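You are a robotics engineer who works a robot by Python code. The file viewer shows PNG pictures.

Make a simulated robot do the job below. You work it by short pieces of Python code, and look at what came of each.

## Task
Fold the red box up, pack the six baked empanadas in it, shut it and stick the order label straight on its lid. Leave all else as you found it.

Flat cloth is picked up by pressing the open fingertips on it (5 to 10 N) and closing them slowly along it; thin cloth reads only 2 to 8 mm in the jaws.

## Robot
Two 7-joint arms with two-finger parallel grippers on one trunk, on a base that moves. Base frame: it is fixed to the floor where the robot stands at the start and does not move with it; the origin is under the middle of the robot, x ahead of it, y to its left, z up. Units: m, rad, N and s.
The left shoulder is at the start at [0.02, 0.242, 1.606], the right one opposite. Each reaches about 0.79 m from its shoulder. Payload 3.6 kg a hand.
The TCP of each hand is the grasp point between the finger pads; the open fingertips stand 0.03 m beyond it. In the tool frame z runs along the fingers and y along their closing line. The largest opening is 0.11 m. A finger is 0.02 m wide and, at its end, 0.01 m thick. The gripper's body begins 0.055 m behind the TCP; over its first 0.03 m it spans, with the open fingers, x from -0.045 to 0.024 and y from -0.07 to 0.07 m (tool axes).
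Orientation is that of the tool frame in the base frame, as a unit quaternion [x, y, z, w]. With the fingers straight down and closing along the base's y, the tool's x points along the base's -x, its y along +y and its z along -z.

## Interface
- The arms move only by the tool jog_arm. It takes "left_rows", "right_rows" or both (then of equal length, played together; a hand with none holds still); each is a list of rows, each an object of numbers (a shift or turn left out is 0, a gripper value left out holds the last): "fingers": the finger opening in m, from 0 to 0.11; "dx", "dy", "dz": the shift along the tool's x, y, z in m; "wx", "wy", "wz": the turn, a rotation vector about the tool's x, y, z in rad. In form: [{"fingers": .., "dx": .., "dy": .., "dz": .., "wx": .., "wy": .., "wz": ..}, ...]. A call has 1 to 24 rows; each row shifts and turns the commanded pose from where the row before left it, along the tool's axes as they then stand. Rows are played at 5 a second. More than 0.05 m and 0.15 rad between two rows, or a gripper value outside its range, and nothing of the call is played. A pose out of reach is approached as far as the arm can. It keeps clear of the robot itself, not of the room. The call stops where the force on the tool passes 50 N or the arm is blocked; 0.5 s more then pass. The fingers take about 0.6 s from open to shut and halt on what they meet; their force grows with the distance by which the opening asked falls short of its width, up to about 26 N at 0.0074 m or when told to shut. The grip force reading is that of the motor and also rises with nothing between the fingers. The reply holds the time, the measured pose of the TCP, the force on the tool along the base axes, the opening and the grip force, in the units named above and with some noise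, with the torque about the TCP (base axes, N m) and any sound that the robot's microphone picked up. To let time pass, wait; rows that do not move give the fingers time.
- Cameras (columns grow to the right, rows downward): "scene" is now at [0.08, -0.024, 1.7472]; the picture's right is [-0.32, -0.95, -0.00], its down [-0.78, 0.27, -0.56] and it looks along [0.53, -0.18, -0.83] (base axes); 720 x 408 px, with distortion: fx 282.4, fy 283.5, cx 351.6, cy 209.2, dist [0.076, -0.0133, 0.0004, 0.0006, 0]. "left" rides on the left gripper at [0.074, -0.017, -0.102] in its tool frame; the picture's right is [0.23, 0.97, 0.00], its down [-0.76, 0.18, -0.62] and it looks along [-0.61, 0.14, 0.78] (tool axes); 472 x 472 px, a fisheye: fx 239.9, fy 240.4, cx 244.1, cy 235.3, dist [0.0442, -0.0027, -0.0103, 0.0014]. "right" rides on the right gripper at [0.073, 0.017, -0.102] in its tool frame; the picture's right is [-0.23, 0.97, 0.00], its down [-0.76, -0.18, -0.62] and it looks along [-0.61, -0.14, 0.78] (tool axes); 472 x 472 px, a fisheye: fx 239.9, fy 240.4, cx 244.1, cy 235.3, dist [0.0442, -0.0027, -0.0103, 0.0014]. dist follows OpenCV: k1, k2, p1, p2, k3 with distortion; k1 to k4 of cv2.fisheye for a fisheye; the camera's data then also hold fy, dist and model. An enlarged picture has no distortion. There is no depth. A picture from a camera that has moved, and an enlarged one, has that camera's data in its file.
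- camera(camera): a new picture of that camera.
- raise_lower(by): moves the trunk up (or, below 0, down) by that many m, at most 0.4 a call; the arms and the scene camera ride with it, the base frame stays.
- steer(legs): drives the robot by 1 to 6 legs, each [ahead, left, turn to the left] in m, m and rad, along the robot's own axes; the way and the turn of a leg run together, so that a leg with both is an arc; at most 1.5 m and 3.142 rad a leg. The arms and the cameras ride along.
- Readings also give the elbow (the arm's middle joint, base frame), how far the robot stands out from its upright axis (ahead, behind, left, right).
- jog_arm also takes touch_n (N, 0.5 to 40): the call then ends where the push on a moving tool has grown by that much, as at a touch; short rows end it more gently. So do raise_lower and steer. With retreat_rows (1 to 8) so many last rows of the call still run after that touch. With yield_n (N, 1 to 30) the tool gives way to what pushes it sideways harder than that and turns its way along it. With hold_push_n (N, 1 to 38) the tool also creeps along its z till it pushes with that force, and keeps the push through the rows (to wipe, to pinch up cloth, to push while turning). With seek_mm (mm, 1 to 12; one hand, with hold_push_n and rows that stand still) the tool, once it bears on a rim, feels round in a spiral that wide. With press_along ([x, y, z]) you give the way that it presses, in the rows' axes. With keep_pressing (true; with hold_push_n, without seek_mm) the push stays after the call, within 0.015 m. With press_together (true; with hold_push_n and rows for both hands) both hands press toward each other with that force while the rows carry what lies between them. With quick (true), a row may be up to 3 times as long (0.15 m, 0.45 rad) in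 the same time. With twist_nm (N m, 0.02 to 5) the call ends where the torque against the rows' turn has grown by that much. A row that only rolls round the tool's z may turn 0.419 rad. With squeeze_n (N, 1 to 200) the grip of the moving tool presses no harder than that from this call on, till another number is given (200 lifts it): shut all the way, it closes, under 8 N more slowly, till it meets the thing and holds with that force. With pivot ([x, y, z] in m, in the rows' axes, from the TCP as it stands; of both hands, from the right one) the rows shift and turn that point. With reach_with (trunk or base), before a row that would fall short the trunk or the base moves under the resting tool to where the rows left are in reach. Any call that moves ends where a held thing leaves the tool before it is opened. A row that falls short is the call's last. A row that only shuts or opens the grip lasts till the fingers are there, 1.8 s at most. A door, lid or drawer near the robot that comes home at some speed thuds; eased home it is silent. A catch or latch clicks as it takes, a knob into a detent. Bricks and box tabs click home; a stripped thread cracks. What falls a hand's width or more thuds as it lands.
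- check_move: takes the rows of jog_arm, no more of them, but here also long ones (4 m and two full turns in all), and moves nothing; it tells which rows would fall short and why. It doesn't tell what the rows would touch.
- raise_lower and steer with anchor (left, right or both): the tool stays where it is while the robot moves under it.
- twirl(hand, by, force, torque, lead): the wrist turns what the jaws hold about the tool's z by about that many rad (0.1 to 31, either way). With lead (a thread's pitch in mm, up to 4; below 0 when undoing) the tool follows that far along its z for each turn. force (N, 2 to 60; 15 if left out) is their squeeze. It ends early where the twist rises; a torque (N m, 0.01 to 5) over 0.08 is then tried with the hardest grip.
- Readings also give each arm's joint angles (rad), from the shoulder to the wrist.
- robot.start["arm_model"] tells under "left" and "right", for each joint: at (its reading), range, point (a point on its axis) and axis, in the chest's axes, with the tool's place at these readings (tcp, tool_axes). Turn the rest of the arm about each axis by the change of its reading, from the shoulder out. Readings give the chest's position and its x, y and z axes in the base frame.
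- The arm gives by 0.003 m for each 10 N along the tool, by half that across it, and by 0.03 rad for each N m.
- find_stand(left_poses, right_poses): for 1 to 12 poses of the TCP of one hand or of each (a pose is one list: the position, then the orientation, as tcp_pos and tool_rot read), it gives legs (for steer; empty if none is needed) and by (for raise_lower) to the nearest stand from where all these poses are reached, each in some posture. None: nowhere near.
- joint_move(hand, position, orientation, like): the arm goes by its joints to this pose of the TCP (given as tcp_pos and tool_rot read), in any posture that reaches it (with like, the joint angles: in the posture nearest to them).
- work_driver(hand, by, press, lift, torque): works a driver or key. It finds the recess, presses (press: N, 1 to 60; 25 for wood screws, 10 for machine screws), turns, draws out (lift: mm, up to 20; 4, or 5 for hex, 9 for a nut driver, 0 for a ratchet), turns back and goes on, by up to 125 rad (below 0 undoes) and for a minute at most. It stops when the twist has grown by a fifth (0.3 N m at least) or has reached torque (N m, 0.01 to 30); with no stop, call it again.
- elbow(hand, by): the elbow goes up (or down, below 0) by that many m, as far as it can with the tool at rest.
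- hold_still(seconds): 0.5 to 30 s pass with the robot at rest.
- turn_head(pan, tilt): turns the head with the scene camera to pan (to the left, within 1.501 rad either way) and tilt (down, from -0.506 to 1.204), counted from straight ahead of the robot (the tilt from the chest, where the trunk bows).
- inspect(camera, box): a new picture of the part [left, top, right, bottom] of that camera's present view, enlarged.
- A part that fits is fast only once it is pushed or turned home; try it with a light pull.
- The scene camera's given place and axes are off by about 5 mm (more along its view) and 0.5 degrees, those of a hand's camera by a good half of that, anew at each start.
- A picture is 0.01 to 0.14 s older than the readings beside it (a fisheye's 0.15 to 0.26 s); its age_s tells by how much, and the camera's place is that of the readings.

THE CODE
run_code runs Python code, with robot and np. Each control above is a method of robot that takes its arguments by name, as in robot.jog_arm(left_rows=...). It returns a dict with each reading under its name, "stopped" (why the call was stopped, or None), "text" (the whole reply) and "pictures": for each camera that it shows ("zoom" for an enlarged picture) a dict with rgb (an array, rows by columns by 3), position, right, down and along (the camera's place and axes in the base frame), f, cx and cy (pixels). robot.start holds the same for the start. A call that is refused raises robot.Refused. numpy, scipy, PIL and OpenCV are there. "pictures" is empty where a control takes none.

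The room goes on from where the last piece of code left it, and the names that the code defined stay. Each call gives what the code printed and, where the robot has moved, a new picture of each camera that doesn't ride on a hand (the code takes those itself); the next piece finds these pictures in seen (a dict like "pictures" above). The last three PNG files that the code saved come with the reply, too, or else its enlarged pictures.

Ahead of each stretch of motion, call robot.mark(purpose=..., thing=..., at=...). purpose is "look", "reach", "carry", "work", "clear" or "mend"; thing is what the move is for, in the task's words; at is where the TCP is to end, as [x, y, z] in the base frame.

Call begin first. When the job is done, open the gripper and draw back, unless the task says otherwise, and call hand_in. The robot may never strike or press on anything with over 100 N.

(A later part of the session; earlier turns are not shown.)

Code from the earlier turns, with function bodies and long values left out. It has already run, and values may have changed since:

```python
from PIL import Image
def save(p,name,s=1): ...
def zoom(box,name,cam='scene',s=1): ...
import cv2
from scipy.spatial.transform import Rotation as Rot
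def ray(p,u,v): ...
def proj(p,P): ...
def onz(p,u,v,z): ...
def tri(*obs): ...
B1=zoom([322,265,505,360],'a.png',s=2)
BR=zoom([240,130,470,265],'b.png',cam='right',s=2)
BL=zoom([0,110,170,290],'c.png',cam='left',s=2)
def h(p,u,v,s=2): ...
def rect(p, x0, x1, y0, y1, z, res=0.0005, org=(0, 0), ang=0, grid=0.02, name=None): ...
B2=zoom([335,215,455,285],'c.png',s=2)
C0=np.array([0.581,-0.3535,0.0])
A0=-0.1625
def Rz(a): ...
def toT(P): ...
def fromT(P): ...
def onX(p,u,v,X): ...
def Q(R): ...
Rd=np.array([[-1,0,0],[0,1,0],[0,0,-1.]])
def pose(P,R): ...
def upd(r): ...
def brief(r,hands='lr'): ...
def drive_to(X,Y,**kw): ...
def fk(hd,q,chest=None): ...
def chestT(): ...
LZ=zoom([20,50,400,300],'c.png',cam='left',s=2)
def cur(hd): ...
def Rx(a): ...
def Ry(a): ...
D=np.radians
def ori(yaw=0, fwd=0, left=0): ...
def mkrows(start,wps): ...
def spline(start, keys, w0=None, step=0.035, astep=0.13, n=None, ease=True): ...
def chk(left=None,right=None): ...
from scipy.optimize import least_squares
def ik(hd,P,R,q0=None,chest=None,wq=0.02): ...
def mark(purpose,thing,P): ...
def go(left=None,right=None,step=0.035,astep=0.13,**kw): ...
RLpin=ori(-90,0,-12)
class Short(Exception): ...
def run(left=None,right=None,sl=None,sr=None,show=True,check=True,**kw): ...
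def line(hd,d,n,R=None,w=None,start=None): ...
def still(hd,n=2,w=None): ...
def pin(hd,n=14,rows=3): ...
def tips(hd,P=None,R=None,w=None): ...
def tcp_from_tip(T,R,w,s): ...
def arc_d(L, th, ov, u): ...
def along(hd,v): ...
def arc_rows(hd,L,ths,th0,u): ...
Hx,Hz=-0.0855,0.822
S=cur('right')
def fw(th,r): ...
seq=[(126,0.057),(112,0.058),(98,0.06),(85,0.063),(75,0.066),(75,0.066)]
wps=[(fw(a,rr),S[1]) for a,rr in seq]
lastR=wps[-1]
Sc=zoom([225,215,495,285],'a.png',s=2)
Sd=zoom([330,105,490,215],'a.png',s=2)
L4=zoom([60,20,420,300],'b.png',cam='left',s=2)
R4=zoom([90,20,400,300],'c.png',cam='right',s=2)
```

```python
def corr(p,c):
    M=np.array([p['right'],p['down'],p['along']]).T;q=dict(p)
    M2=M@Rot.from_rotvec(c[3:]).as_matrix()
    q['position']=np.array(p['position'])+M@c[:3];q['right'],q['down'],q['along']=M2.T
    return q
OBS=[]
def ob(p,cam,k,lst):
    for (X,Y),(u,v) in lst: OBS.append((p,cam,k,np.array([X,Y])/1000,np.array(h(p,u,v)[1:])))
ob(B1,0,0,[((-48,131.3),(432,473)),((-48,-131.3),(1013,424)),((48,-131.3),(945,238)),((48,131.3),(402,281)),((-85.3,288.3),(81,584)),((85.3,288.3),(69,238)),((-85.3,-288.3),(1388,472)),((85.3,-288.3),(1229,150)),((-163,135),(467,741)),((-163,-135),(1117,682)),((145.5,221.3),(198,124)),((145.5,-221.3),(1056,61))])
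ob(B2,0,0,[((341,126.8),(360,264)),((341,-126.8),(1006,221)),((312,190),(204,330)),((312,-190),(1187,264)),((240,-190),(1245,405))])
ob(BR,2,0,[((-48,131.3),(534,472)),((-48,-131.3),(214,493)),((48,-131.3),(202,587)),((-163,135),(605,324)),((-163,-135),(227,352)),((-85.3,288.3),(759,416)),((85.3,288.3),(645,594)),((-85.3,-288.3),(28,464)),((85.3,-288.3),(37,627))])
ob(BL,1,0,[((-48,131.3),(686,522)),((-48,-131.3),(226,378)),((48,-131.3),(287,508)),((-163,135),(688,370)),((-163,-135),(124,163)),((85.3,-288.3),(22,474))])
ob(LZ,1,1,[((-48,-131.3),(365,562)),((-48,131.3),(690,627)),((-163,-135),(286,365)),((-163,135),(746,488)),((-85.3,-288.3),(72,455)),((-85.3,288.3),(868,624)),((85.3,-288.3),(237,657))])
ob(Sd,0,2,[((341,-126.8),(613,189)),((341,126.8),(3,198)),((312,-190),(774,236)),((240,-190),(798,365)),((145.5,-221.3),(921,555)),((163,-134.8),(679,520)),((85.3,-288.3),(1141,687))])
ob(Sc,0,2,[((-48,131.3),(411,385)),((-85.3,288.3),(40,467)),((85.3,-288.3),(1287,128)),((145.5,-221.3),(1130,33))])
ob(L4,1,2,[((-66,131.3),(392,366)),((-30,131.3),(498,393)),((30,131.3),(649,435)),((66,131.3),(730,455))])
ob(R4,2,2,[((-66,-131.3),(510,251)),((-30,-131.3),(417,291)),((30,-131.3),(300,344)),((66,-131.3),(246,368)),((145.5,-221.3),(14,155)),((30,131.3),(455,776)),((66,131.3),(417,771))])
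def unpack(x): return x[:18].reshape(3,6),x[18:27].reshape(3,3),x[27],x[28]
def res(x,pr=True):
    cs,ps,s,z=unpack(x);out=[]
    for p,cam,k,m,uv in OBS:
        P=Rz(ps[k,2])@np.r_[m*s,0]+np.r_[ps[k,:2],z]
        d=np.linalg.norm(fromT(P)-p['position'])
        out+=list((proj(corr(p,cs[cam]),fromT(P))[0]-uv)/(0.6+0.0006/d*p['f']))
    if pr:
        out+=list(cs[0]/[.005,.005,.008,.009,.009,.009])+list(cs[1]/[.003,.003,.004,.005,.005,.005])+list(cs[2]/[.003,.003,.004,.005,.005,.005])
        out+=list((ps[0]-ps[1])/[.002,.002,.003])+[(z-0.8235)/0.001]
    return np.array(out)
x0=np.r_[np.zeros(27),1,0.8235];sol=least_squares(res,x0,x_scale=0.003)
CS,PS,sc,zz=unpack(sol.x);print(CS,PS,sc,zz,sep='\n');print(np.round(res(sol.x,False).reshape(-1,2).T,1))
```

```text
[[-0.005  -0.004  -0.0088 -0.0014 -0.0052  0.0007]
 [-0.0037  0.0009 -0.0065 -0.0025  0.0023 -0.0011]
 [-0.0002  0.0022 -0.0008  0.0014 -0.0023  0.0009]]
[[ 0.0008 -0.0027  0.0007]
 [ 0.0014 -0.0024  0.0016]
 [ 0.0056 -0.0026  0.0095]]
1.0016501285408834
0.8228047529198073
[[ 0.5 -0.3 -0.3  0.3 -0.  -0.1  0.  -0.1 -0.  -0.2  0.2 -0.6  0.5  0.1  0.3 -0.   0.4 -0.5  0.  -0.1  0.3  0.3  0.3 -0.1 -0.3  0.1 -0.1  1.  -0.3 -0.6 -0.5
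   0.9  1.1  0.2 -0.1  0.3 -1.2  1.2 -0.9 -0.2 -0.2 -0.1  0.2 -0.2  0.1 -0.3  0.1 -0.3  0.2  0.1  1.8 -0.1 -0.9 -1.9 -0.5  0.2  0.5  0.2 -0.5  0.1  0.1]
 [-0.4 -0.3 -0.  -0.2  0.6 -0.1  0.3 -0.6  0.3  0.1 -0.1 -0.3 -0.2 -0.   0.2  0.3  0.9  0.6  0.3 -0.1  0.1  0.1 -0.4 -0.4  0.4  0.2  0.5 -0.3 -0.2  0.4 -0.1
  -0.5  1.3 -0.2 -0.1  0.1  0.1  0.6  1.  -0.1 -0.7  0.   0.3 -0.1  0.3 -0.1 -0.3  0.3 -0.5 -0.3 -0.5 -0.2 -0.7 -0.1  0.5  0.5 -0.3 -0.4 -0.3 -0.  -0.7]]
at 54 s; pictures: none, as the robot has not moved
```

```python
import datetime;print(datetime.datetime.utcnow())
CAMI={'scene':0,'left':1,'right':2}
def shot(cam,box=None,name=None,s=2):
    p=robot.inspect(camera=cam,box=box)['pictures']['zoom'] if box else robot.camera(camera=cam)['pictures'][cam]
    p=corr(p,CS[CAMI[cam]])
    if name: save(p,name,s)
    return p
def projT(p,P): return proj(p,np.atleast_2d(P)@Rz(A0).T+C0)
def onzT(p,u,v,z,s=2): return toT(onz(*h(p,u,v,s),z))
def triT(*o): 
    P,e=tri(*[h(*a) for a in o]);return toT(P),np.round(e,4)
ZM=0.8217   # mid-plane of the card lying on the table
BOX=dict(x=0.0056,y=-0.0026,yaw=0.0095,z=0,pitch=0,roll=0,front=77,back=0,lid=0,tuck=0,dL=0,dR=0,eFL=0,eFR=0,eBL=0,eBR=0,sL=0,sR=0,t1L=0,t1R=0,t2L=0,t2R=0)
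def hinge(T,p,ax,a):
    R=Rot.from_rotvec(np.array(ax,float)*D(a)).as_matrix();p=np.array(p,float)/1000;M=np.eye(4);M[:3,:3]=R;M[:3,3]=p-R@p;return T@M
def frames(B):
    T=np.eye(4);T[:3,:3]=Rz(B['yaw'])@Ry(D(B['pitch']))@Rx(D(B['roll']));T[:3,3]=[B['x'],B['y'],ZM+B['z']]
    F={'base':T}
    F['front']=hinge(T,[-90.6,0,0],[0,1,0],B['front']);F['back']=hinge(T,[90.6,0,0],[0,-1,0],B['back'])
    F['lid']=hinge(F['back'],[163.3,0,0],[0,-1,0],B['lid']);F['tuck']=hinge(F['lid'],[341,0,0],[0,-1,0],B['tuck'])
    for n,s in (('L',1),('R',-1)):
        F['eF'+n]=hinge(F['front'],[0,135*s,0],[s,0,0],B['eF'+n]);F['eB'+n]=hinge(F['back'],[0,135*s,0],[s,0,0],B['eB'+n])
        F['d'+n]=hinge(F['lid'],[0,126.7*s,0],[s,0,0],B['d'+n]);F['s'+n]=hinge(T,[0,138*s,0],[s,0,0],B['s'+n])
        F['t1'+n]=hinge(F['s'+n],[0,211.3*s,0],[s,0,0],B['t1'+n]);F['t2'+n]=hinge(F['t1'+n],[0,217.8*s,0],[s,0,0],B['t2'+n])
    return F
POLY={'base':[(-90.6,-138),(90.6,-138),(90.6,138),(-90.6,138)],'front':[(-90.6,-135),(-163.3,-135),(-163.3,135),(-90.6,135)],'back':[(90.6,-135),(163.3,-135),(163.3,135),(90.6,135)],
'lid':[(163.3,-126.7),(341,-126.7),(341,126.7),(163.3,126.7)],'tuck':[(341,-122),(387,-122),(401,-116),(407.5,-102),(407.5,102),(401,116),(387,122),(341,122)]}
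for n,s in (('L',1),('R',-1)):
    e=[(94,135),(94,217),(98,221.5),(145.7,221.5),(157.3,196),(161.5,135)]
    POLY['eB'+n]=[(x,y*s) for x,y in e];POLY['eF'+n]=[(-x,y*s) for x,y in e]
    POLY['d'+n]=[(x,y*s) for x,y in [(166,126.7),(168,138),(174,148),(183,158),(200,170),(220,181),(240,190),(312.5,190),(334.5,126.7)]]
    POLY['s'+n]=[(x,y*s) for x,y in [(-92.5,138),(-92.5,211.3),(92.5,211.3),(92.5,138)]]
    POLY['t1'+n]=[(x,y*s) for x,y in [(-88,211.3),(-88,217.8),(88,217.8),(88,211.3)]]
    POLY['t2'+n]=[(x,y*s) for x,y in [(-88,217.8),(-85.4,288.6),(85.4,288.6),(88,217.8)]]
def bp(B,k,x,y,z=0): return (frames(B)[k]@np.array([x/1000,y/1000,z/1000,1]))[:3]
def outline(B,keys=None):
    F=frames(B);return {k:np.array([(F[k]@np.array([x/1000,y/1000,0,1]))[:3] for x,y in POLY[k]]) for k in (keys or POLY)}
def overlay(p,B,name,s=2,keys=None,extra=()):
    im=np.array(Image.fromarray(p['rgb']).resize((p['rgb'].shape[1]*s,p['rgb'].shape[0]*s),Image.LANCZOS))
    for k,P in outline(B,keys).items():
        for a,b in zip(P,np.roll(P,-1,0)):
            Q_=np.linspace(a,b,25);ok=((Q_@Rz(A0).T+C0-p['position'])@p['along'])>0.02
            for uv in ((projT(p,Q_)+0.5)*s-0.5)[ok]:
                if abs(uv).max()<5000: cv2.circle(im,(int(round(uv[0])),int(round(uv[1]))),1,(0,255,255),-1)
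    for P in extra:
        uv=(projT(p,P)[0]+0.5)*s-0.5;cv2.circle(im,(int(uv[0]),int(uv[1])),5,(255,255,0),1)
    Image.fromarray(im).save(name)
def fitB(B,keys,obs,s=2):
    # obs: (picture, panel, x, y, z, u, v)
    def f(x):
        b=dict(B,**dict(zip(keys,x)));return np.concatenate([projT(o[0],bp(b,*o[1:5]))[0]-np.array(h(o[0],o[5],o[6],s)[1:]) for o in obs]+[1e-3*(x-np.array([B[k] for k in keys]))])
    sol=least_squares(f,np.array([B[k] for k in keys],float),x_scale=[0.002 if k in('x','y','z','yaw') else 1 for k in keys])
    print({k:round(float(v),4) for k,v in zip(keys,sol.x)},'res',np.round(sol.fun[:2*len(obs)],1));return dict(B,**dict(zip(keys,map(float,sol.x))))
# gripper as boxes in the tool frame (lo, hi)
def gboxes(hd,w):
    cy=-0.017 if hd=='left' else 0.017
    b={'body':([-0.03,-0.072,-0.125],[0.028,0.072,-0.055]),'pack':([-0.048,-0.035,-0.125],[-0.025,0.035,-0.06]),'cam':([0.055,cy-0.022,-0.13],[0.098,cy+0.022,-0.088]),'mount':([0.02,cy-0.012,-0.15],[0.08,cy+0.012,-0.11]),'wrist':([-0.045,-0.045,-0.165],[0.045,0.045,-0.125]),'wrist2':([-0.055,-0.055,-0.25],[0.055,0.055,-0.165])}
    for n,s in (('p',1),('m',-1)):
        for nm,t,z0,z1 in (('tip',0.01,0.008,0.03),('fin',0.017,-0.04,0.008),('car',0.025,-0.056,-0.04)):
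            y=sorted([s*w/2,s*(w/2+t)]);b[nm+n]=([-0.01,y[0],z0],[0.01,y[1],z1])
    return {k:(np.array(v[0]),np.array(v[1])) for k,v in b.items()}
from matplotlib.path import Path as MPath
def _samp(poly,d=4):
    P=np.array(poly,float);g=np.stack(np.meshgrid(np.arange(P[:,0].min(),P[:,0].max(),d),np.arange(P[:,1].min(),P[:,1].max(),d)),-1).reshape(-1,2)
    g=g[MPath(P).contains_points(g)];e=np.concatenate([np.linspace(a,b,int(np.linalg.norm(a-b)/2)+2) for a,b in zip(P,np.roll(P,-1,0))])
    g=np.r_[g,e];return np.c_[g/1000,np.zeros(len(g)),np.ones(len(g))]
SAMP={k:_samp(v) for k,v in POLY.items()}
def clear(hd,P,R,w,B,lim=0.012,skip=()):
    # gaps (m) under lim between gripper parts and panels / table
    F=frames(B);G=gboxes(hd,w);out=[]
    for k in POLY:
        if k in skip: continue
        q=((SAMP[k]@F[k].T)[:,:3]-P)@R
        for g,(lo,hi) in G.items():
            e=np.maximum(lo-q,q-hi);d=(np.linalg.norm(np.maximum(e,0),axis=1)+np.minimum(e.max(1),0)).min()-0.0015
            if d<lim: out.append((round(float(d)*1000,1),g,k))
    for g,(lo,hi) in G.items():
        z=P[2]+np.minimum(R[2]*lo,R[2]*hi).sum()-0.8205
        if z<lim: out.append((round(float(z)*1000,1),g,'table'))
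    return sorted(out)
Scc=corr(Sc,CS[0]);BOX=fitB(BOX,['front'],[(Scc,'eFL',-145.7,221.5,0,152,456),(Scc,'front',-163.3,10.5,0,686,434)])
overlay(Scc,BOX,'a.png');print(clear('right',*cur('right'),0.09,BOX));print(clear('left',*cur('left'),0.08,BOX))
```

```text
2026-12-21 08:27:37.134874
Traceback (most recent call last):
  File "code35", line 63, in <module>
    from matplotlib.path import Path as MPath
ModuleNotFoundError: No module named 'matplotlib'
at 54 s; pictures: none, as the robot has not moved
```

```python
def _samp(poly,d=4):
    P=np.array(poly,float);g=np.stack(np.meshgrid(np.arange(P[:,0].min(),P[:,0].max(),d),np.arange(P[:,1].min(),P[:,1].max(),d)),-1).reshape(-1,2)
    c=P.astype(np.float32);g=g[[cv2.pointPolygonTest(c,(float(a),float(b)),False)>=0 for a,b in g]]
    e=np.concatenate([np.linspace(a,b,int(np.linalg.norm(a-b)/2)+2) for a,b in zip(P,np.roll(P,-1,0))])
    g=np.r_[g,e];return np.c_[g/1000,np.zeros(len(g)),np.ones(len(g))]
SAMP={k:_samp(v) for k,v in POLY.items()}
def clear(hd,P,R,w,B,lim=0.012,skip=()):
    F=frames(B);G=gboxes(hd,w);out=[];P=np.array(P,float)
    for k in POLY:
        if k in skip: continue
        q=((SAMP[k]@F[k].T)[:,:3]-P)@R
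        for g,(lo,hi) in G.items():
            e=np.maximum(lo-q,q-hi);d=(np.linalg.norm(np.maximum(e,0),axis=1)+np.minimum(e.max(1),0)).min()-0.0015
            if d<lim: out.append((round(float(d)*1000,1),g,k))
    for g,(lo,hi) in G.items():
        z=P[2]+np.minimum(R[2]*lo,R[2]*hi).sum()-0.8205
        if z<lim: out.append((round(float(z)*1000,1),g,'table'))
    return sorted(out)
Scc=corr(Sc,CS[0]);BOX=fitB(BOX,['front'],[(Scc,'eFL',-145.7,221.5,0,152,456),(Scc,'front',-163.3,10.5,0,686,434)])
overlay(Scc,BOX,'a.png');print(clear('right',*cur('right'),0.09,BOX));print(clear('left',*cur('left'),0.08,BOX))
overlay(corr(R4,CS[2]),BOX,'b.png')
```

```text
{'front': 78.2104} res [ 0.4 -1.7 -0.4  1.3]
[(0.3, 'tipp', 'front')]
[(-0.5, 'tipm', 'base'), (-0.3, 'tipp', 'base'), (1.8, 'tipm', 'table'), (2.1, 'tipp', 'table')]
at 54 s; pictures: a.png, b.png
```

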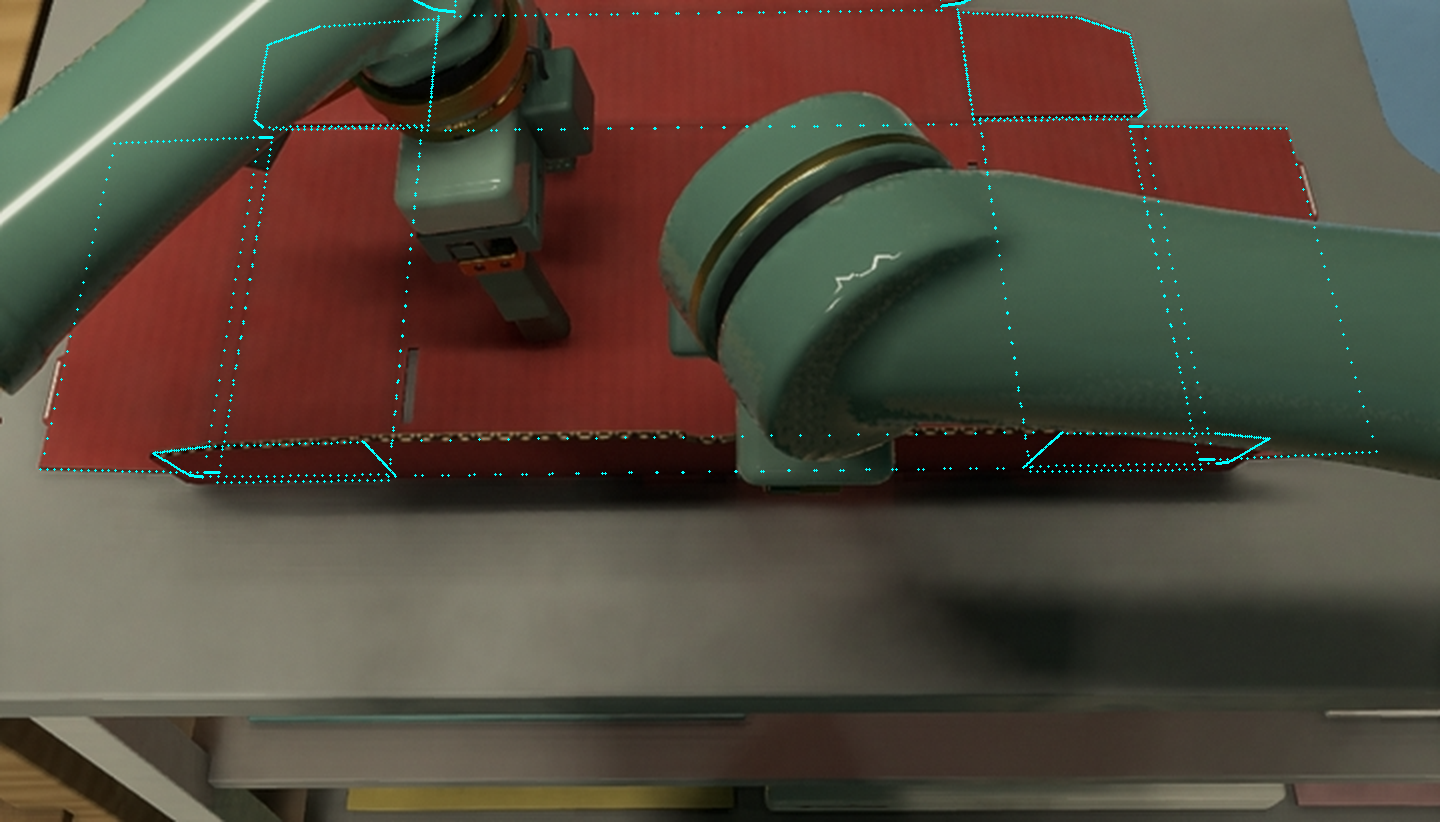

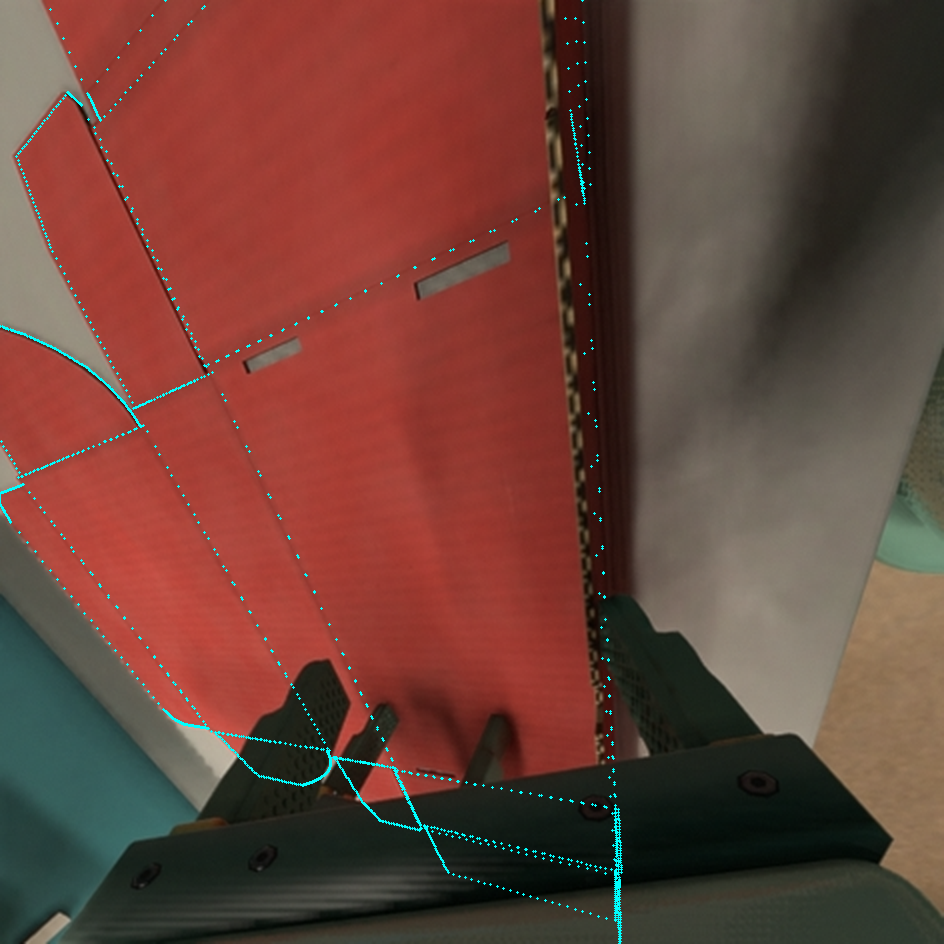

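```python
HZ=0.0
def hinge(T,p,ax,a):
    R=Rot.from_rotvec(np.array(ax,float)*D(a)).as_matrix();p=np.array([p[0],p[1],HZ],float)/1000;M=np.eye(4);M[:3,:3]=R;M[:3,3]=p-R@p;return T@M
def ldist(p,A,B_,u,v,s=2):
    o,d=ray(*h(p,u,v,s));o=toT(o);d=Rz(-A0)@d;n=np.cross(d,B_-A);return (A-o)@n/np.linalg.norm(n)*1000
R4c=corr(R4,CS[2]);L4c=corr(L4,CS[1])
def f(x):
    global HZ
    HZ=x[1];b=dict(BOX,front=x[0]);A,B_=bp(b,'front',-163.3,-135),bp(b,'front',-163.3,135)
    return np.array([ldist(R4c,A,B_,*a) for a in [(556,150),(566,300),(583,520),(599,700)]]+[ldist(L4c,A,B_,*a) for a in [(0,437),(165,557),(320,665)]]+[ldist(Scc,A,B_,*a) for a in [(500,436),(650,434),(960,432)]])
s_=least_squares(f,[78,0]);print(s_.x,s_.fun.round(1));print(f([79.5,0]).round(1),f([79.5,1.5]).round(1))
```

```text
[80.3733  1.1777] [-1.  -1.2 -1.  -0.1  0.7  0.7 -0.9  0.9  0.9  1.6]
[-1.3 -1.5 -1.3 -0.3  1.8  1.8  0.2  0.5  0.4  1.2] [-2.4 -2.6 -2.4 -1.5  0.1  0.  -1.6 -0.4 -0.4  0.4]
at 54 s; pictures: none, as the robot has not moved
```

```python
HZ=1.0;BOX['front']=80
def rod(head,tilt,roll=0): return Rz(D(head))@Ry(-D(tilt))@Rz(D(roll))@Rd
def tcp_tip(T,R): return np.array(T,float)-0.03*R[:,2]
def lifted(B,hgt,far=407.5):
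    # front hinge raised by hgt, far edge on the table; B['x'] is the flat centre with the same front hinge X
    L=(far+90.6)/1000;p=np.arcsin(hgt/L);return dict(B,pitch=np.degrees(p),z=hgt-0.0906*np.sin(p),x=B['x']-0.0906*(1-np.cos(p)))
Bt=dict(BOX,x=-0.05,y=0,yaw=0,front=90);Bl=lifted(Bt,0.125);Bl['front']=90-Bl['pitch']
RLrod=rod(-54,45)
e=bp(Bl,'dL',270,190);print('edge',e,Bl['pitch'])
Tin=np.array([e[0]+0.008,0.176,0.8205+0.0095]);print(clear('left',tcp_tip(Tin,RLrod),RLrod,0,Bl,0.03))
Tw=Tin+np.array([-0.02,0.06,0.035])
for hh in (0,0.04,0.08,0.125):
    b=lifted(dict(Bt,x=-0.05+0.055*(1-hh/0.125)),hh);print(hh,clear('left',tcp_tip(Tw,RLrod),RLrod,0,b,0.03))
Pl=cur('left')[0]
chk(left=[(Pl+[0.005,0.005,0.05],RLpin),(tcp_tip(Tw,RLrod),RLrod),(tcp_tip(Tin,RLrod),RLrod)]+[(tcp_tip([0.04+0.18*np.cos(D(a)),0.176,0.822+0.18*np.sin(D(a))],RLrod),RLrod) for a in (20,40,60,80,100,120,140)],
    right=[([-0.085,-0.035,0.895],ori(90)),([-0.14,-0.035,0.895+0.125],ori(90)),([-0.14,-0.035,0.895],ori(90))])
print(ik('left',tcp_tip(Tin,RLrod),RLrod))
```

```text
edge [0.2085 0.19   0.8562] 14.533949893294329
[(-7.5, 'finm', 'dL'), (-4.0, 'finp', 'dL'), (-0.0, 'tipp', 'dL'), (1.2, 'tipm', 'dL'), (2.4, 'tipm', 'table'), (2.4, 'tipp', 'table'), (6.8, 'body', 'eBL'), (18.0, 'finm', 'table'), (18.0, 'finp', 'table'), (19.3, 'carm', 'dL'), (23.2, 'body', 'dL'), (23.6, 'cam', 'table'), (29.7, 'carp', 'dL')]
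0 []
0.04 []
0.08 []
0.125 []
left hand would fall short: row 3 (row 3: the arm is stretched; short by 0.044 m and 0.0 rad; another posture of the arm reaches the last pose; with reach_with the robot looks for a place from which the rows are in reach)
(array([ 1.0266,  0.1315, -0.4254,  0.201 ,  1.6049, -0.9791, -1.2286]), np.float64(0.008194057225706625), array([-0.1365,  0.273 ,  1.1333]))
at 54 s; pictures: scene
```

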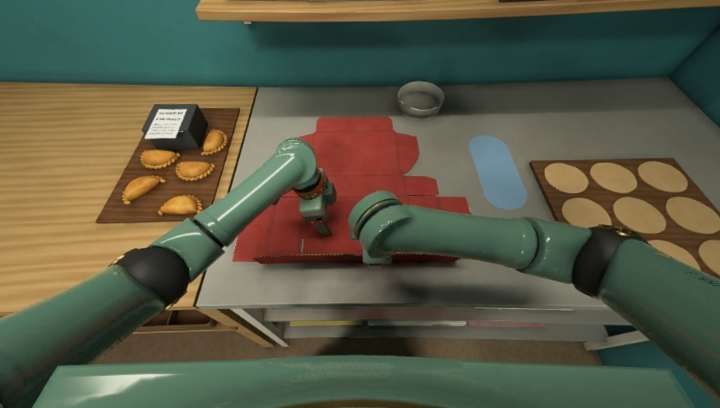

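```python
for cam,name in (('right','a.png'),('left','b.png')):
    p=shot(cam);im=np.array(Image.fromarray(p['rgb']).resize((944,944),Image.LANCZOS))
    for X,col in ((-0.35,(255,0,0)),(-0.30,(255,255,0)),(-0.25,(0,255,255))):
        for z in np.arange(0.1,1.35,0.05):
            uv=projT(p,[X,0,z])[0]*2;cv2.circle(im,(int(uv[0]),int(uv[1])),2,col,-1)
            if round(z*100)%20==0: cv2.putText(im,'%.1f'%z,(int(uv[0])+3,int(uv[1])),0,0.4,col,1)
    Image.fromarray(im).save(name)
```

```text
at 54 s; pictures: a.png, b.png
```

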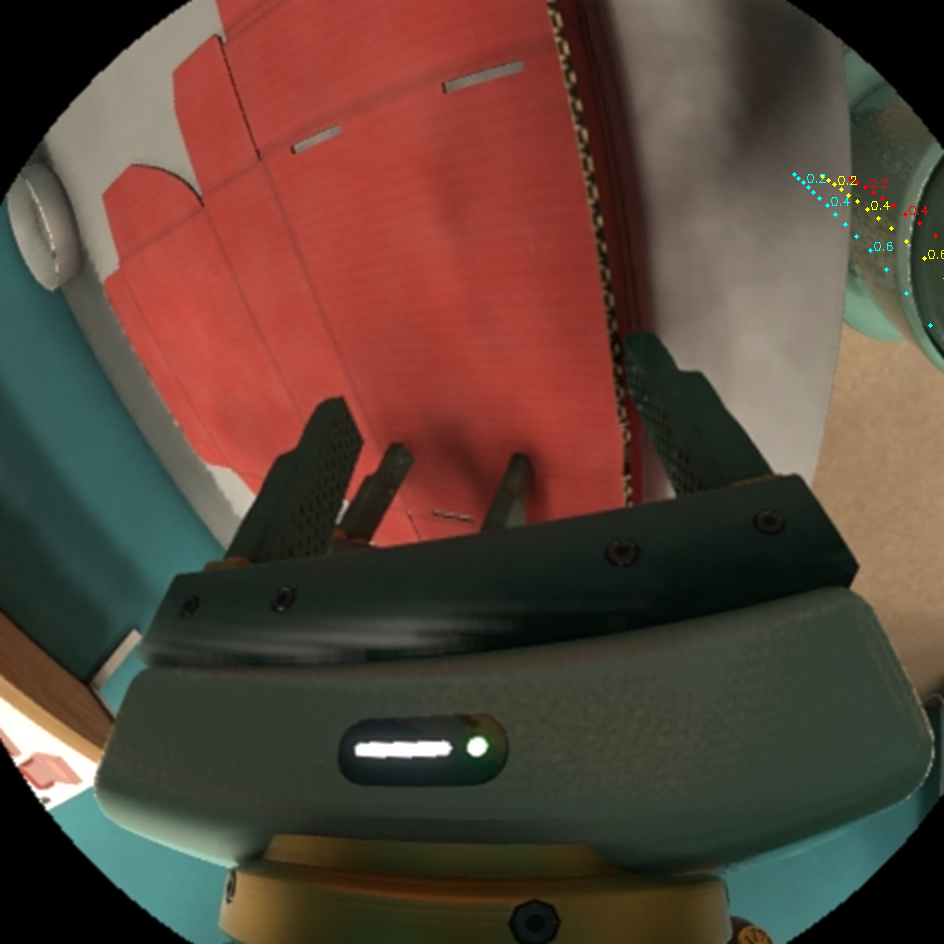

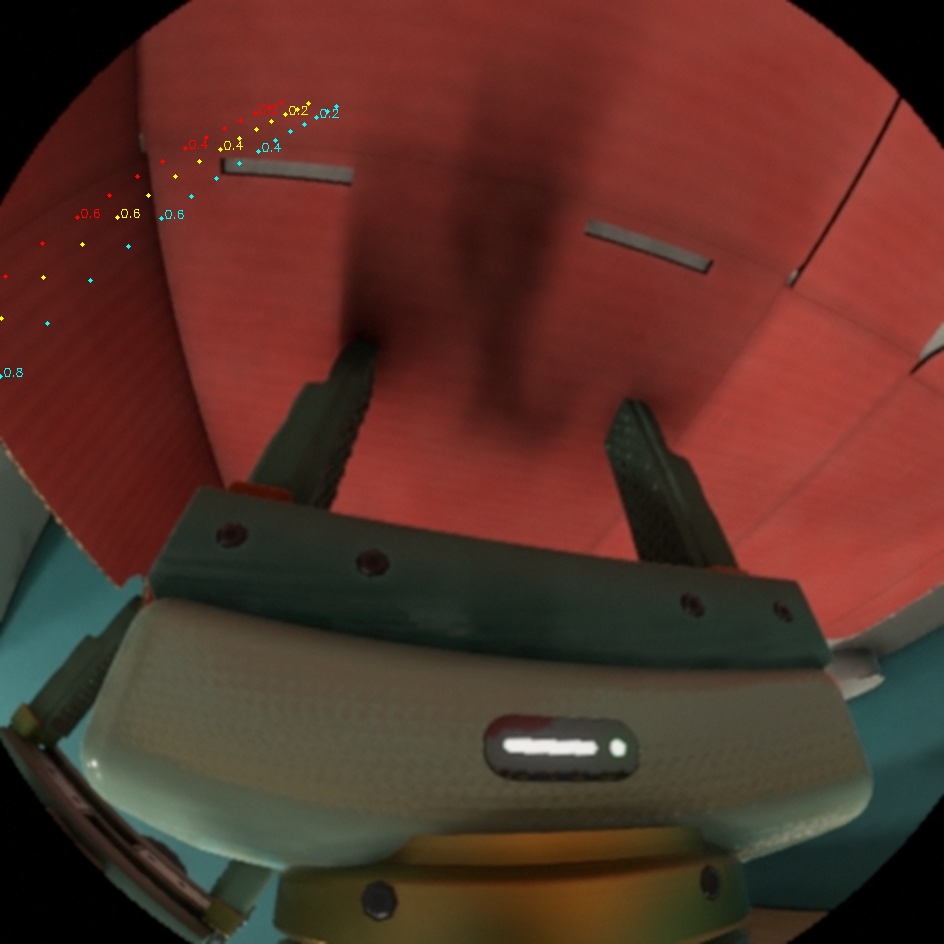

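```python
Bt=dict(BOX,x=-0.065,y=0,yaw=0,front=90);Bl=lifted(Bt,0.085);Bl['front']=90-Bl['pitch']
wL=0.05
RL0=rod(-45,52,90);print(RL0)
e=bp(Bl,'dL',255,190);print('edge',e,Bl['pitch'])
Tin=np.array([e[0]+0.012,0.176,0.8205+0.0105]);Pin=tcp_from_tip(Tin,RL0,wL,1);print(clear('left',Pin,RL0,wL,Bl,0.03))
print(ik('left',Pin,RL0))
def lidpose(B,phi,head,tilt,depth,r,w,lidflex=0):
    # hand pose given in the lid's flat frame; outer (+y) pad touches the flap's side edge 'depth' from the tip
    R=rod(head,tilt,90);E=np.array([0.0906+r,0.190,-0.0015]);T=E+R[:,2]*depth
    P=tcp_from_tip(T,R,w,1);F=frames(dict(B,back=phi,lid=lidflex))['lid']
    return (F@np.r_[P,1])[:3],F[:3,:3]@R
PLAN=[(8,-45,52,0.02,0.168),(20,-46,48,0.022,0.17),(35,-52,48,0.024,0.172),(50,-62,55,0.028,0.175),(65,-72,65,0.034,0.175),(80,-80,75,0.04,0.175),(100,-85,85,0.05,0.17),(125,-88,95,0.06,0.16),(145,-90,105,0.065,0.15),(157,-90,110,0.068,0.145)]
W=[];q=None
for a in PLAN:
    P,R=lidpose(Bt,*a,wL);W.append((P,R));q,err,el=ik('left',P,R,q)
    print(a[0],P,'z',R[:,2].round(2),q.round(2),round(err,4),el.round(2),clear('left',P,R,wL,dict(Bt,back=a[0]),0.012))
chk(left=[(Pl+[0.005,0.005,0.05],RLpin),(Pin+[-0.03,0.05,0.05],RL0),(Pin,RL0)]+W)
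```

```text
[[-0.7071 -0.4353  0.5572]
 [-0.7071  0.4353 -0.5572]
 [-0.     -0.788  -0.6157]]
edge [0.1849 0.19   0.8477] 9.825524262887384
[(-3.5, 'finp', 'dL'), (1.3, 'tipp', 'dL'), (2.6, 'tipp', 'table'), (10.6, 'finp', 'table'), (23.0, 'body', 'eBL'), (25.4, 'tipm', 'dL'), (25.8, 'body', 'table')]
(array([ 0.7379,  0.1892, -0.2883,  0.753 ,  1.389 , -0.9403,  0.6898]), np.float64(8.322486914496864e-06), array([-0.1929,  0.2948,  1.0661]))
8 [0.194  0.1847 0.8699] z [ 0.64 -0.56 -0.53] [ 0.69  0.18 -0.23  0.78  1.44 -0.84  0.47] 0.0 [-0.2   0.29  1.06] [(-4.2, 'finp', 'dL'), (-0.9, 'tipp', 'dL'), (3.1, 'tipp', 'table'), (8.9, 'finp', 'table')]
20 [0.1851 0.1822 0.9035] z [ 0.71 -0.53 -0.45] [ 0.56  0.21 -0.23  1.06  1.34 -0.77  0.5 ] 0.0 [-0.24  0.3   1.03] [(-4.5, 'finp', 'dL'), (0.1, 'tipp', 'dL')]
35 [0.1612 0.1803 0.9421] z [ 0.76 -0.59 -0.29] [ 0.43  0.23 -0.17  1.27  1.49 -0.74  0.18] 0.0 [-0.27  0.31  1.02] [(-4.0, 'finp', 'dL'), (1.4, 'tipp', 'dL')]
50 [0.1273 0.1788 0.9736] z [ 0.69 -0.72 -0.07] [ 0.35  0.18 -0.01  1.33  1.88 -1.   -0.36] 0.0 [-0.29  0.3   1.  ] [(-2.7, 'finp', 'dL'), (3.4, 'tipp', 'dL')]
65 [0.0847 0.1765 0.9931] z [ 0.5  -0.86  0.08] [ 0.34  0.19  0.06  1.31  2.19 -1.36 -0.68] 0.0 [-0.3   0.31  1.  ] [(-1.4, 'finp', 'dL'), (5.1, 'tipp', 'dL')]
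80 [0.0377 0.1741 1.0011] z [ 0.28 -0.95  0.12] [ 0.32  0.23  0.05  1.31  2.4  -1.66 -0.87] 0.0 [-0.3   0.32  1.  ] [(-0.5, 'finp', 'dL'), (4.7, 'tipp', 'dL')]
100 [-0.0246  0.168   0.9884] z [ 0.07 -0.99  0.1 ] [ 0.24  0.26  0.04  1.38  2.54 -1.93 -1.12] 0.0 [-0.32  0.33  1.  ] [(-0.1, 'finp', 'dL'), (2.4, 'tipp', 'dL')]
125 [-0.0872  0.1623  0.9402] z [-0.09 -1.   -0.02] [ 0.14  0.24  0.06  1.42  2.53 -2.18 -1.49] 0.0 [-0.35  0.32  0.99] [(-4.8, 'tipp', 'dL'), (-3.1, 'finp', 'dL'), (1.4, 'tipp', 'lid'), (8.4, 'carp', 'dL')]
145 [-0.1149  0.1627  0.8836] z [-0.15 -0.97 -0.21] [ 0.1   0.17  0.12  1.4   2.33 -2.32 -1.84] 0.0 [-0.37  0.3   0.98] [(-9.2, 'finp', 'dL'), (-5.3, 'cam', 'table'), (-4.6, 'cam', 't2L'), (-0.7, 'tipp', 'dL'), (-0.2, 'body', 't2L'), (1.7, 'body', 'table'), (3.4, 'tipp', 'lid'), (4.1, 'carp', 'dL'), (4.2, 'body', 'eFL'), (7.7, 'finm', 'eFL'), (8.3, 'tipm', 'eFL'), (10.3, 'carm', 'eFL'), (10.9, 'tipm', 'front'), (11.7, 'pack', 'eFL')]
157 [-0.1212  0.1628  0.8481] z [-0.13 -0.94 -0.31] [ 0.1   0.09  0.21  1.37  2.15 -2.36 -2.11] 0.0 [-0.37  0.28  0.98] [(-28.3, 'body', 'table'), (-19.4, 'body', 't2L'), (-16.8, 'cam', 'table'), (-16.1, 'tipm', 'table'), (-15.2, 'finm', 'table'), (-11.9, 'cam', 't2L'), (-9.6, 'finm', 'sL'), (-9.4, 'finp', 'dL'), (-7.0, 'carm', 'table'), (-5.6, 'carm', 't2L'), (-4.8, 'tipm', 'sL'), (-4.3, 'carm', 't1L'), (-3.2, 'finm', 't1L'), (-1.2, 'pack', 'eFL'), (1.3, 'carm', 'sL'), (1.4, 'carp', 'dL'), (1.5, 'finm', 't2L'), (3.4, 'tipp', 'dL'), (3.7, 'body', 'eFL'), (3.7, 'mount', 't2L'), (3.8, 'tipm', 'base'), (5.9, 'mount', 'table'), (7.5, 'body', 't1L'), (8.7, 'tipp', 'lid'), (10.1, 'wrist', 't2L'), (10.4, 'wrist', 'table'), (10.5, 'wrist2', 'table')]
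every row is in reach
at 54 s; pictures: scene
```

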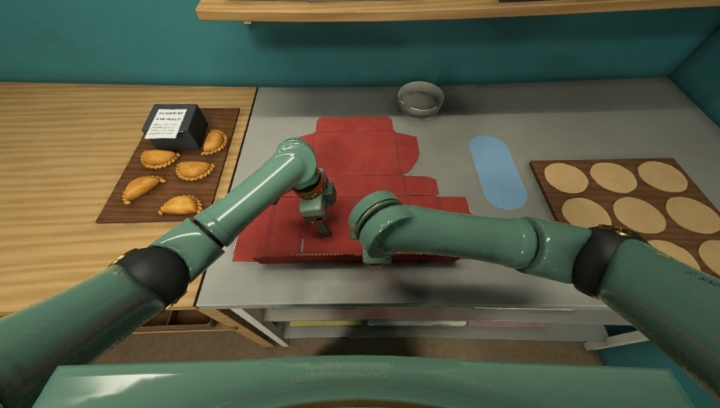

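```python
mark('work','front wall of the red box',fw(155,0.056))
seq=[(88,0.061),(102,0.057),(116,0.056),(128,0.056),(136,0.056)]
wps=[(fw(a,rr),S[1]) for a,rr in seq]
r=run(right=wps,sr=lastR[:2],show=False);lastR=wps[-1]
Pw=Pin+[-0.04,0.06,0.09]
wl=spline(cur('left'),[(Pl+[0.008,0.005,0.035],RLpin,0.08),(Pl+[0.035,0.06,0.10],Rz(D(35))@RLpin,0.07),(Pw,RL0,wL)],0.08,0.035,0.14);print(len(wl))
seq=[(137,0.056),(138,0.056),(140,0.056),(145,0.056),(150,0.056),(154,0.056),(155.5,0.056)]
wps=[(fw(a,rr),S[1]) for a,rr in seq]
r=run(left=wl,right=wps,sr=lastR[:2]);lastR=wps[-1];print(tips('right'))
R5=shot('right',[110,60,400,330],'b.png');Se=shot('scene',[225,195,495,285],'a.png')
```

```text
21
t=60.4 stopped=None
left P=[0.1507 0.2398 0.9484] z=[ 0.55  -0.558 -0.621] y=[-0.438  0.441 -0.783] F=[-0.1  0.7  0.6] T=[-0.03  0.05 -0.01] w=0.0500 g=0.0
right P=[-0.0011 -0.033   0.8993] z=[ 0.415  0.    -0.91 ] y=[-0.91  -0.006 -0.415] F=[-1.2 -0.8 16.2] T=[0.02 0.51 0.04] w=0.0887 g=0.1
left joints allow a turn about the tool's z of: [4.014, -1.92]
right joints allow a turn about the tool's z of: [3.142, -3.84]
[array([-0.029 , -0.0333,  0.8536]), array([ 0.0517, -0.0327,  0.8904])]
at 60 s; pictures: scene, b.png, a.png
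```

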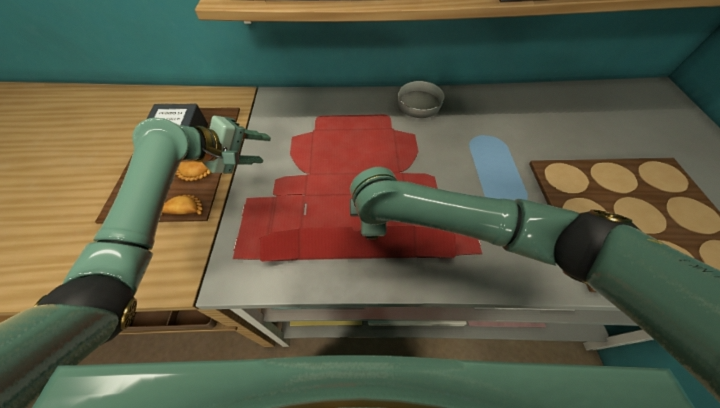

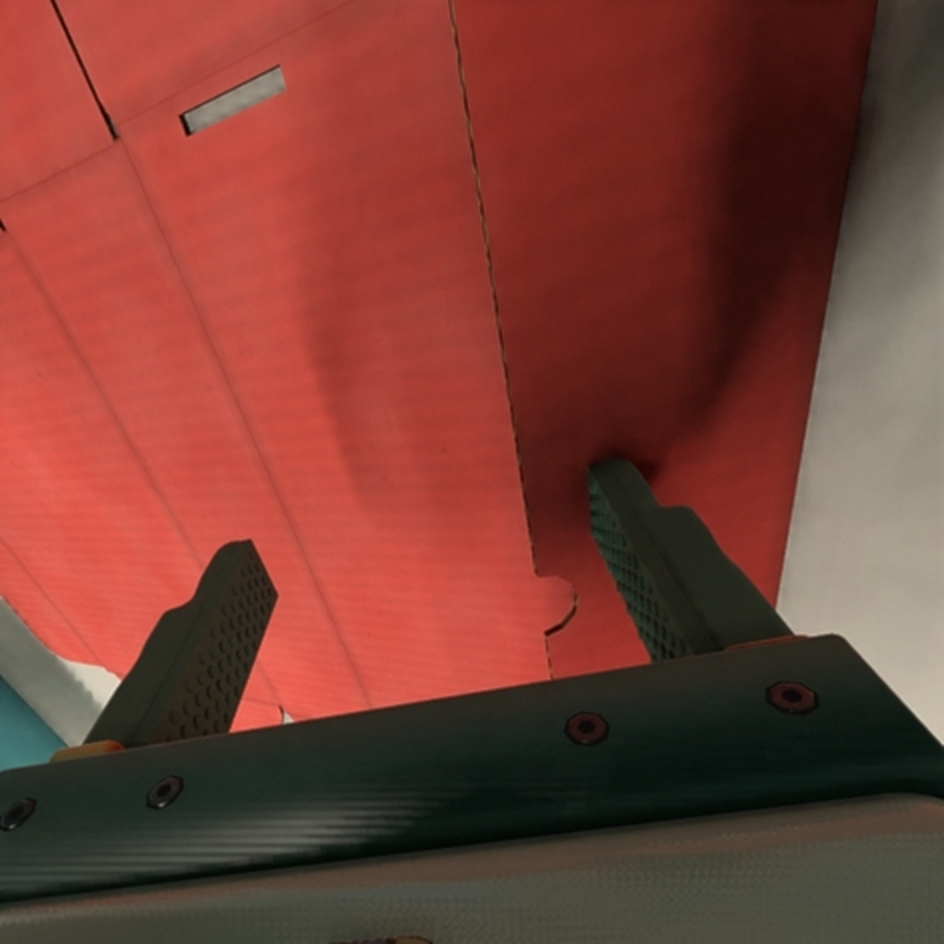

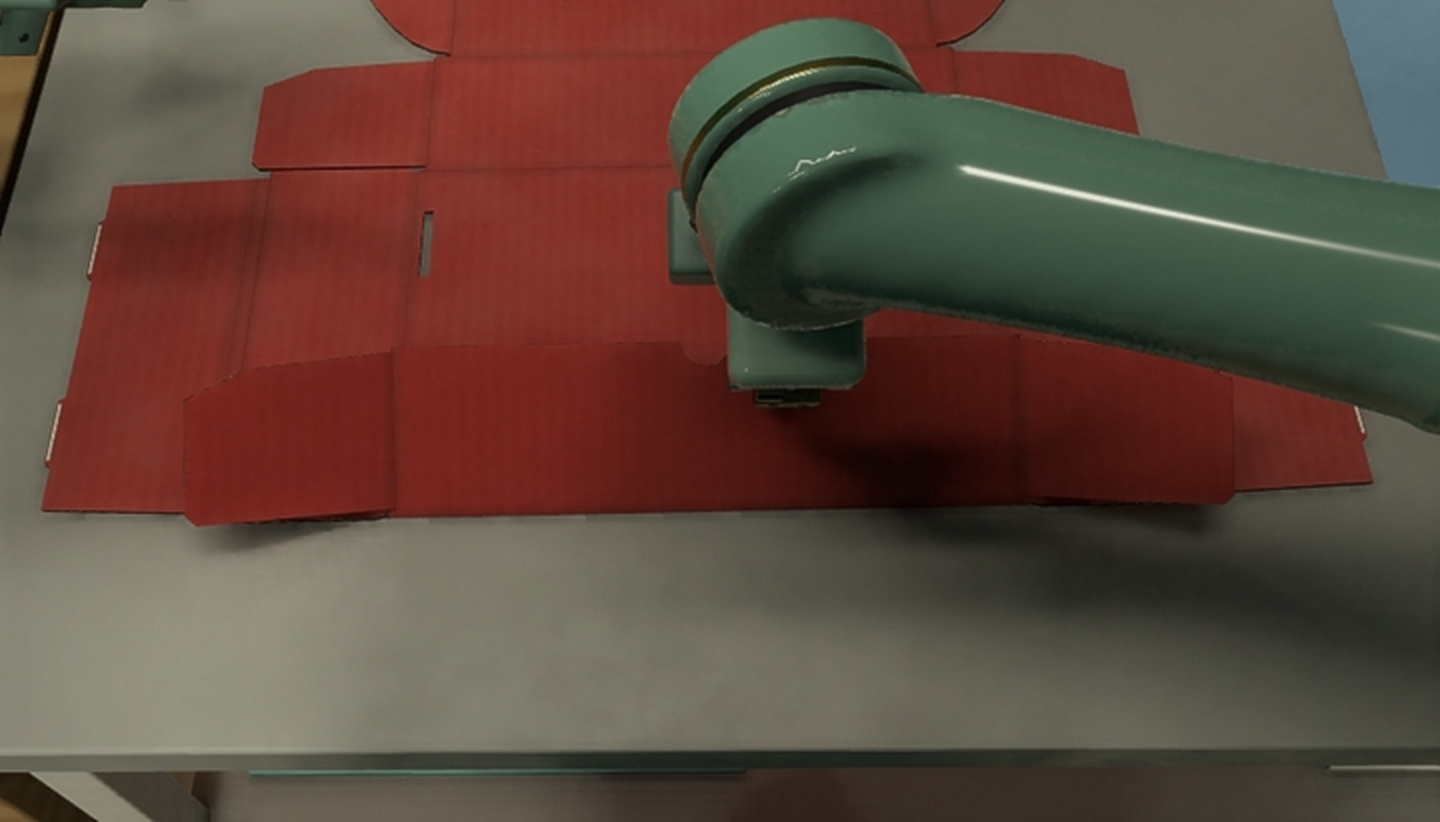

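```python
BOX=fitB(dict(BOX,front=150),['x','y','yaw','front','eFL','eFR'],[(Se,'t2L',-85.4,288.6,1.5,43,509),(Se,'t2L',85.4,288.6,1.5,113,187),(Se,'t2R',-85.4,-288.6,1.5,1372,482),(Se,'eBR',145.7,-221.5,1.5,1125,71),(Se,'eBL',145.7,221.5,1.5,264,87),(Se,'front',-163.3,135,-1.5,394,348),(Se,'front',-163.3,-135,-1.5,1020,333),(Se,'eFL',-145.7,221.5,-1.5,184,400),(Se,'eFL',-94,217,0,194,525),(Se,'eFR',-94,-217,0,1225,504),(Se,'eFR',-145.7,-221.5,-1.5,1232,376)])
overlay(Se,BOX,'a.png')
```

```text
{'x': 0.0133, 'y': -0.0021, 'yaw': 0.0185, 'front': 146.8772, 'eFL': -20.297, 'eFR': -21.809} res [-0.7  0.9 -0.5 -0.3  0.7  0.2 -0.3 -0.1 -0.   0.2 -0.9 -0.6  0.2  0.4 -0.1 -0.4  2.  -0.6 -0.9 -0.7  0.3  0.9]
at 60 s; pictures: a.png
```

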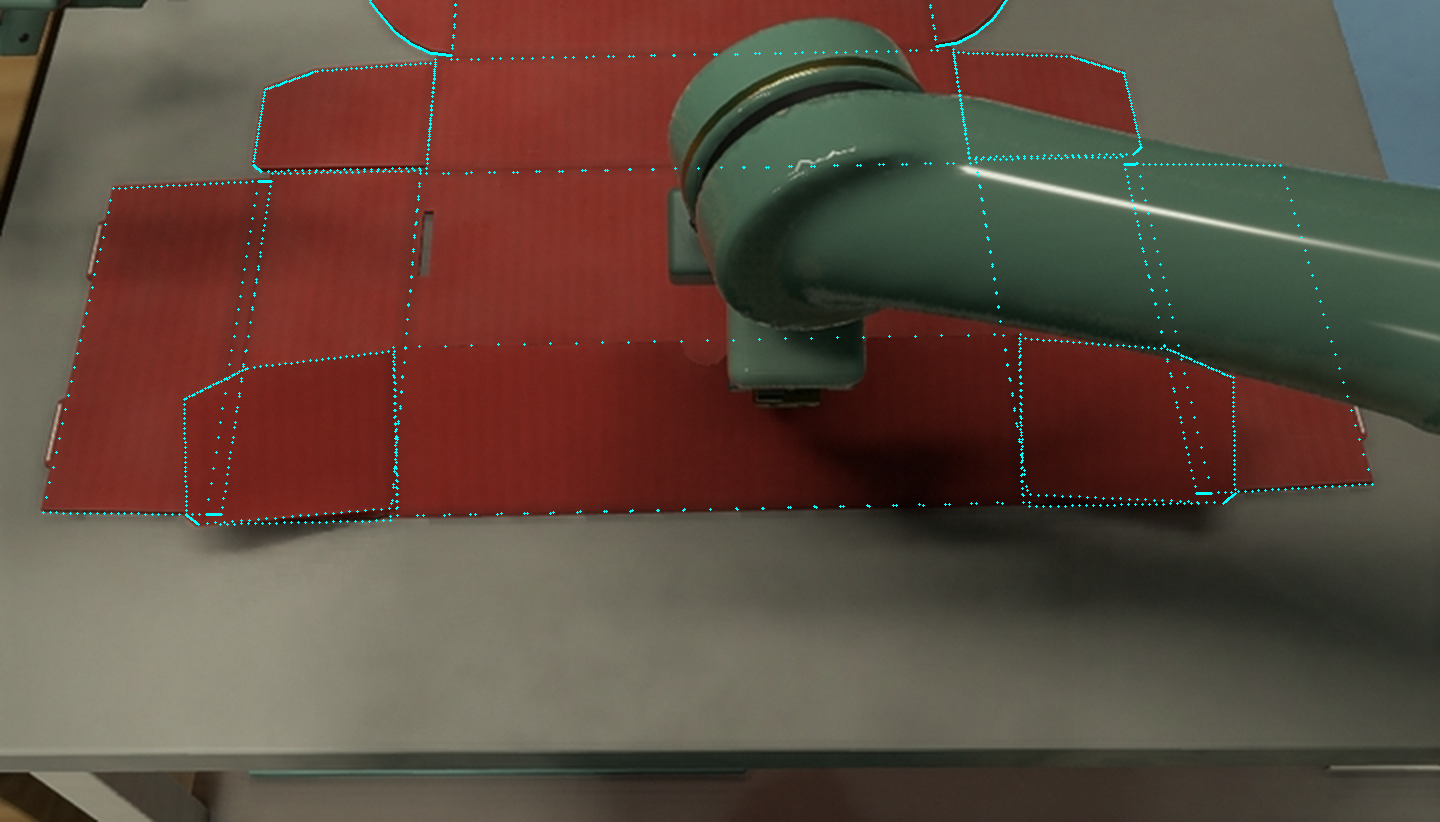

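```python
Hx=-0.0775
P0,R0_=cur('right');Tp=tips('right')[0]
wps=[]
for th,rr,tl,w in [(140,0.059,25,0.09),(128,0.06,24,0.088),(112,0.061,20,0.082),(96,0.061,14,0.074),(80,0.058,8,0.066),(68,0.054,3,0.06),(60,0.051,0,0.054),(60,0.051,0,0.052)]:
    R=ori(90+1,tl);T=np.array([Hx-rr*np.cos(D(th)),-0.03,Hz+rr*np.sin(D(th))]);wps.append((tcp_from_tip(T,R,w,1),R,w))
mark('reach','front wall of the red box',wps[-1][0])
r=run(right=wps);print(tips('right'))
R5=shot('right',[110,60,400,330],'b.png');Se=shot('scene',[225,175,495,285],'a.png')
```

```text
t=63.5 stopped=None
left P=[0.1509 0.2405 0.9481] z=[ 0.549 -0.558 -0.623] y=[-0.438  0.443 -0.783] F=[ 0.2 -0.7 -0.7] T=[0.01 0.01 0.  ] w=0.0500 g=0.1
right P=[-0.079  -0.0303  0.89  ] z=[ 0.009 -0.002 -1.   ] y=[-1.    -0.01  -0.009] F=[-0.6  0.  -0.9] T=[-0.02 -0.01  0.  ] w=0.0524 g=0.1
right joints allow a turn about the tool's z of: [2.618, -3.316]
[array([-0.105 , -0.0306,  0.8598]), array([-0.0526, -0.0301,  0.8602])]
at 63 s; pictures: scene, b.png, a.png
```

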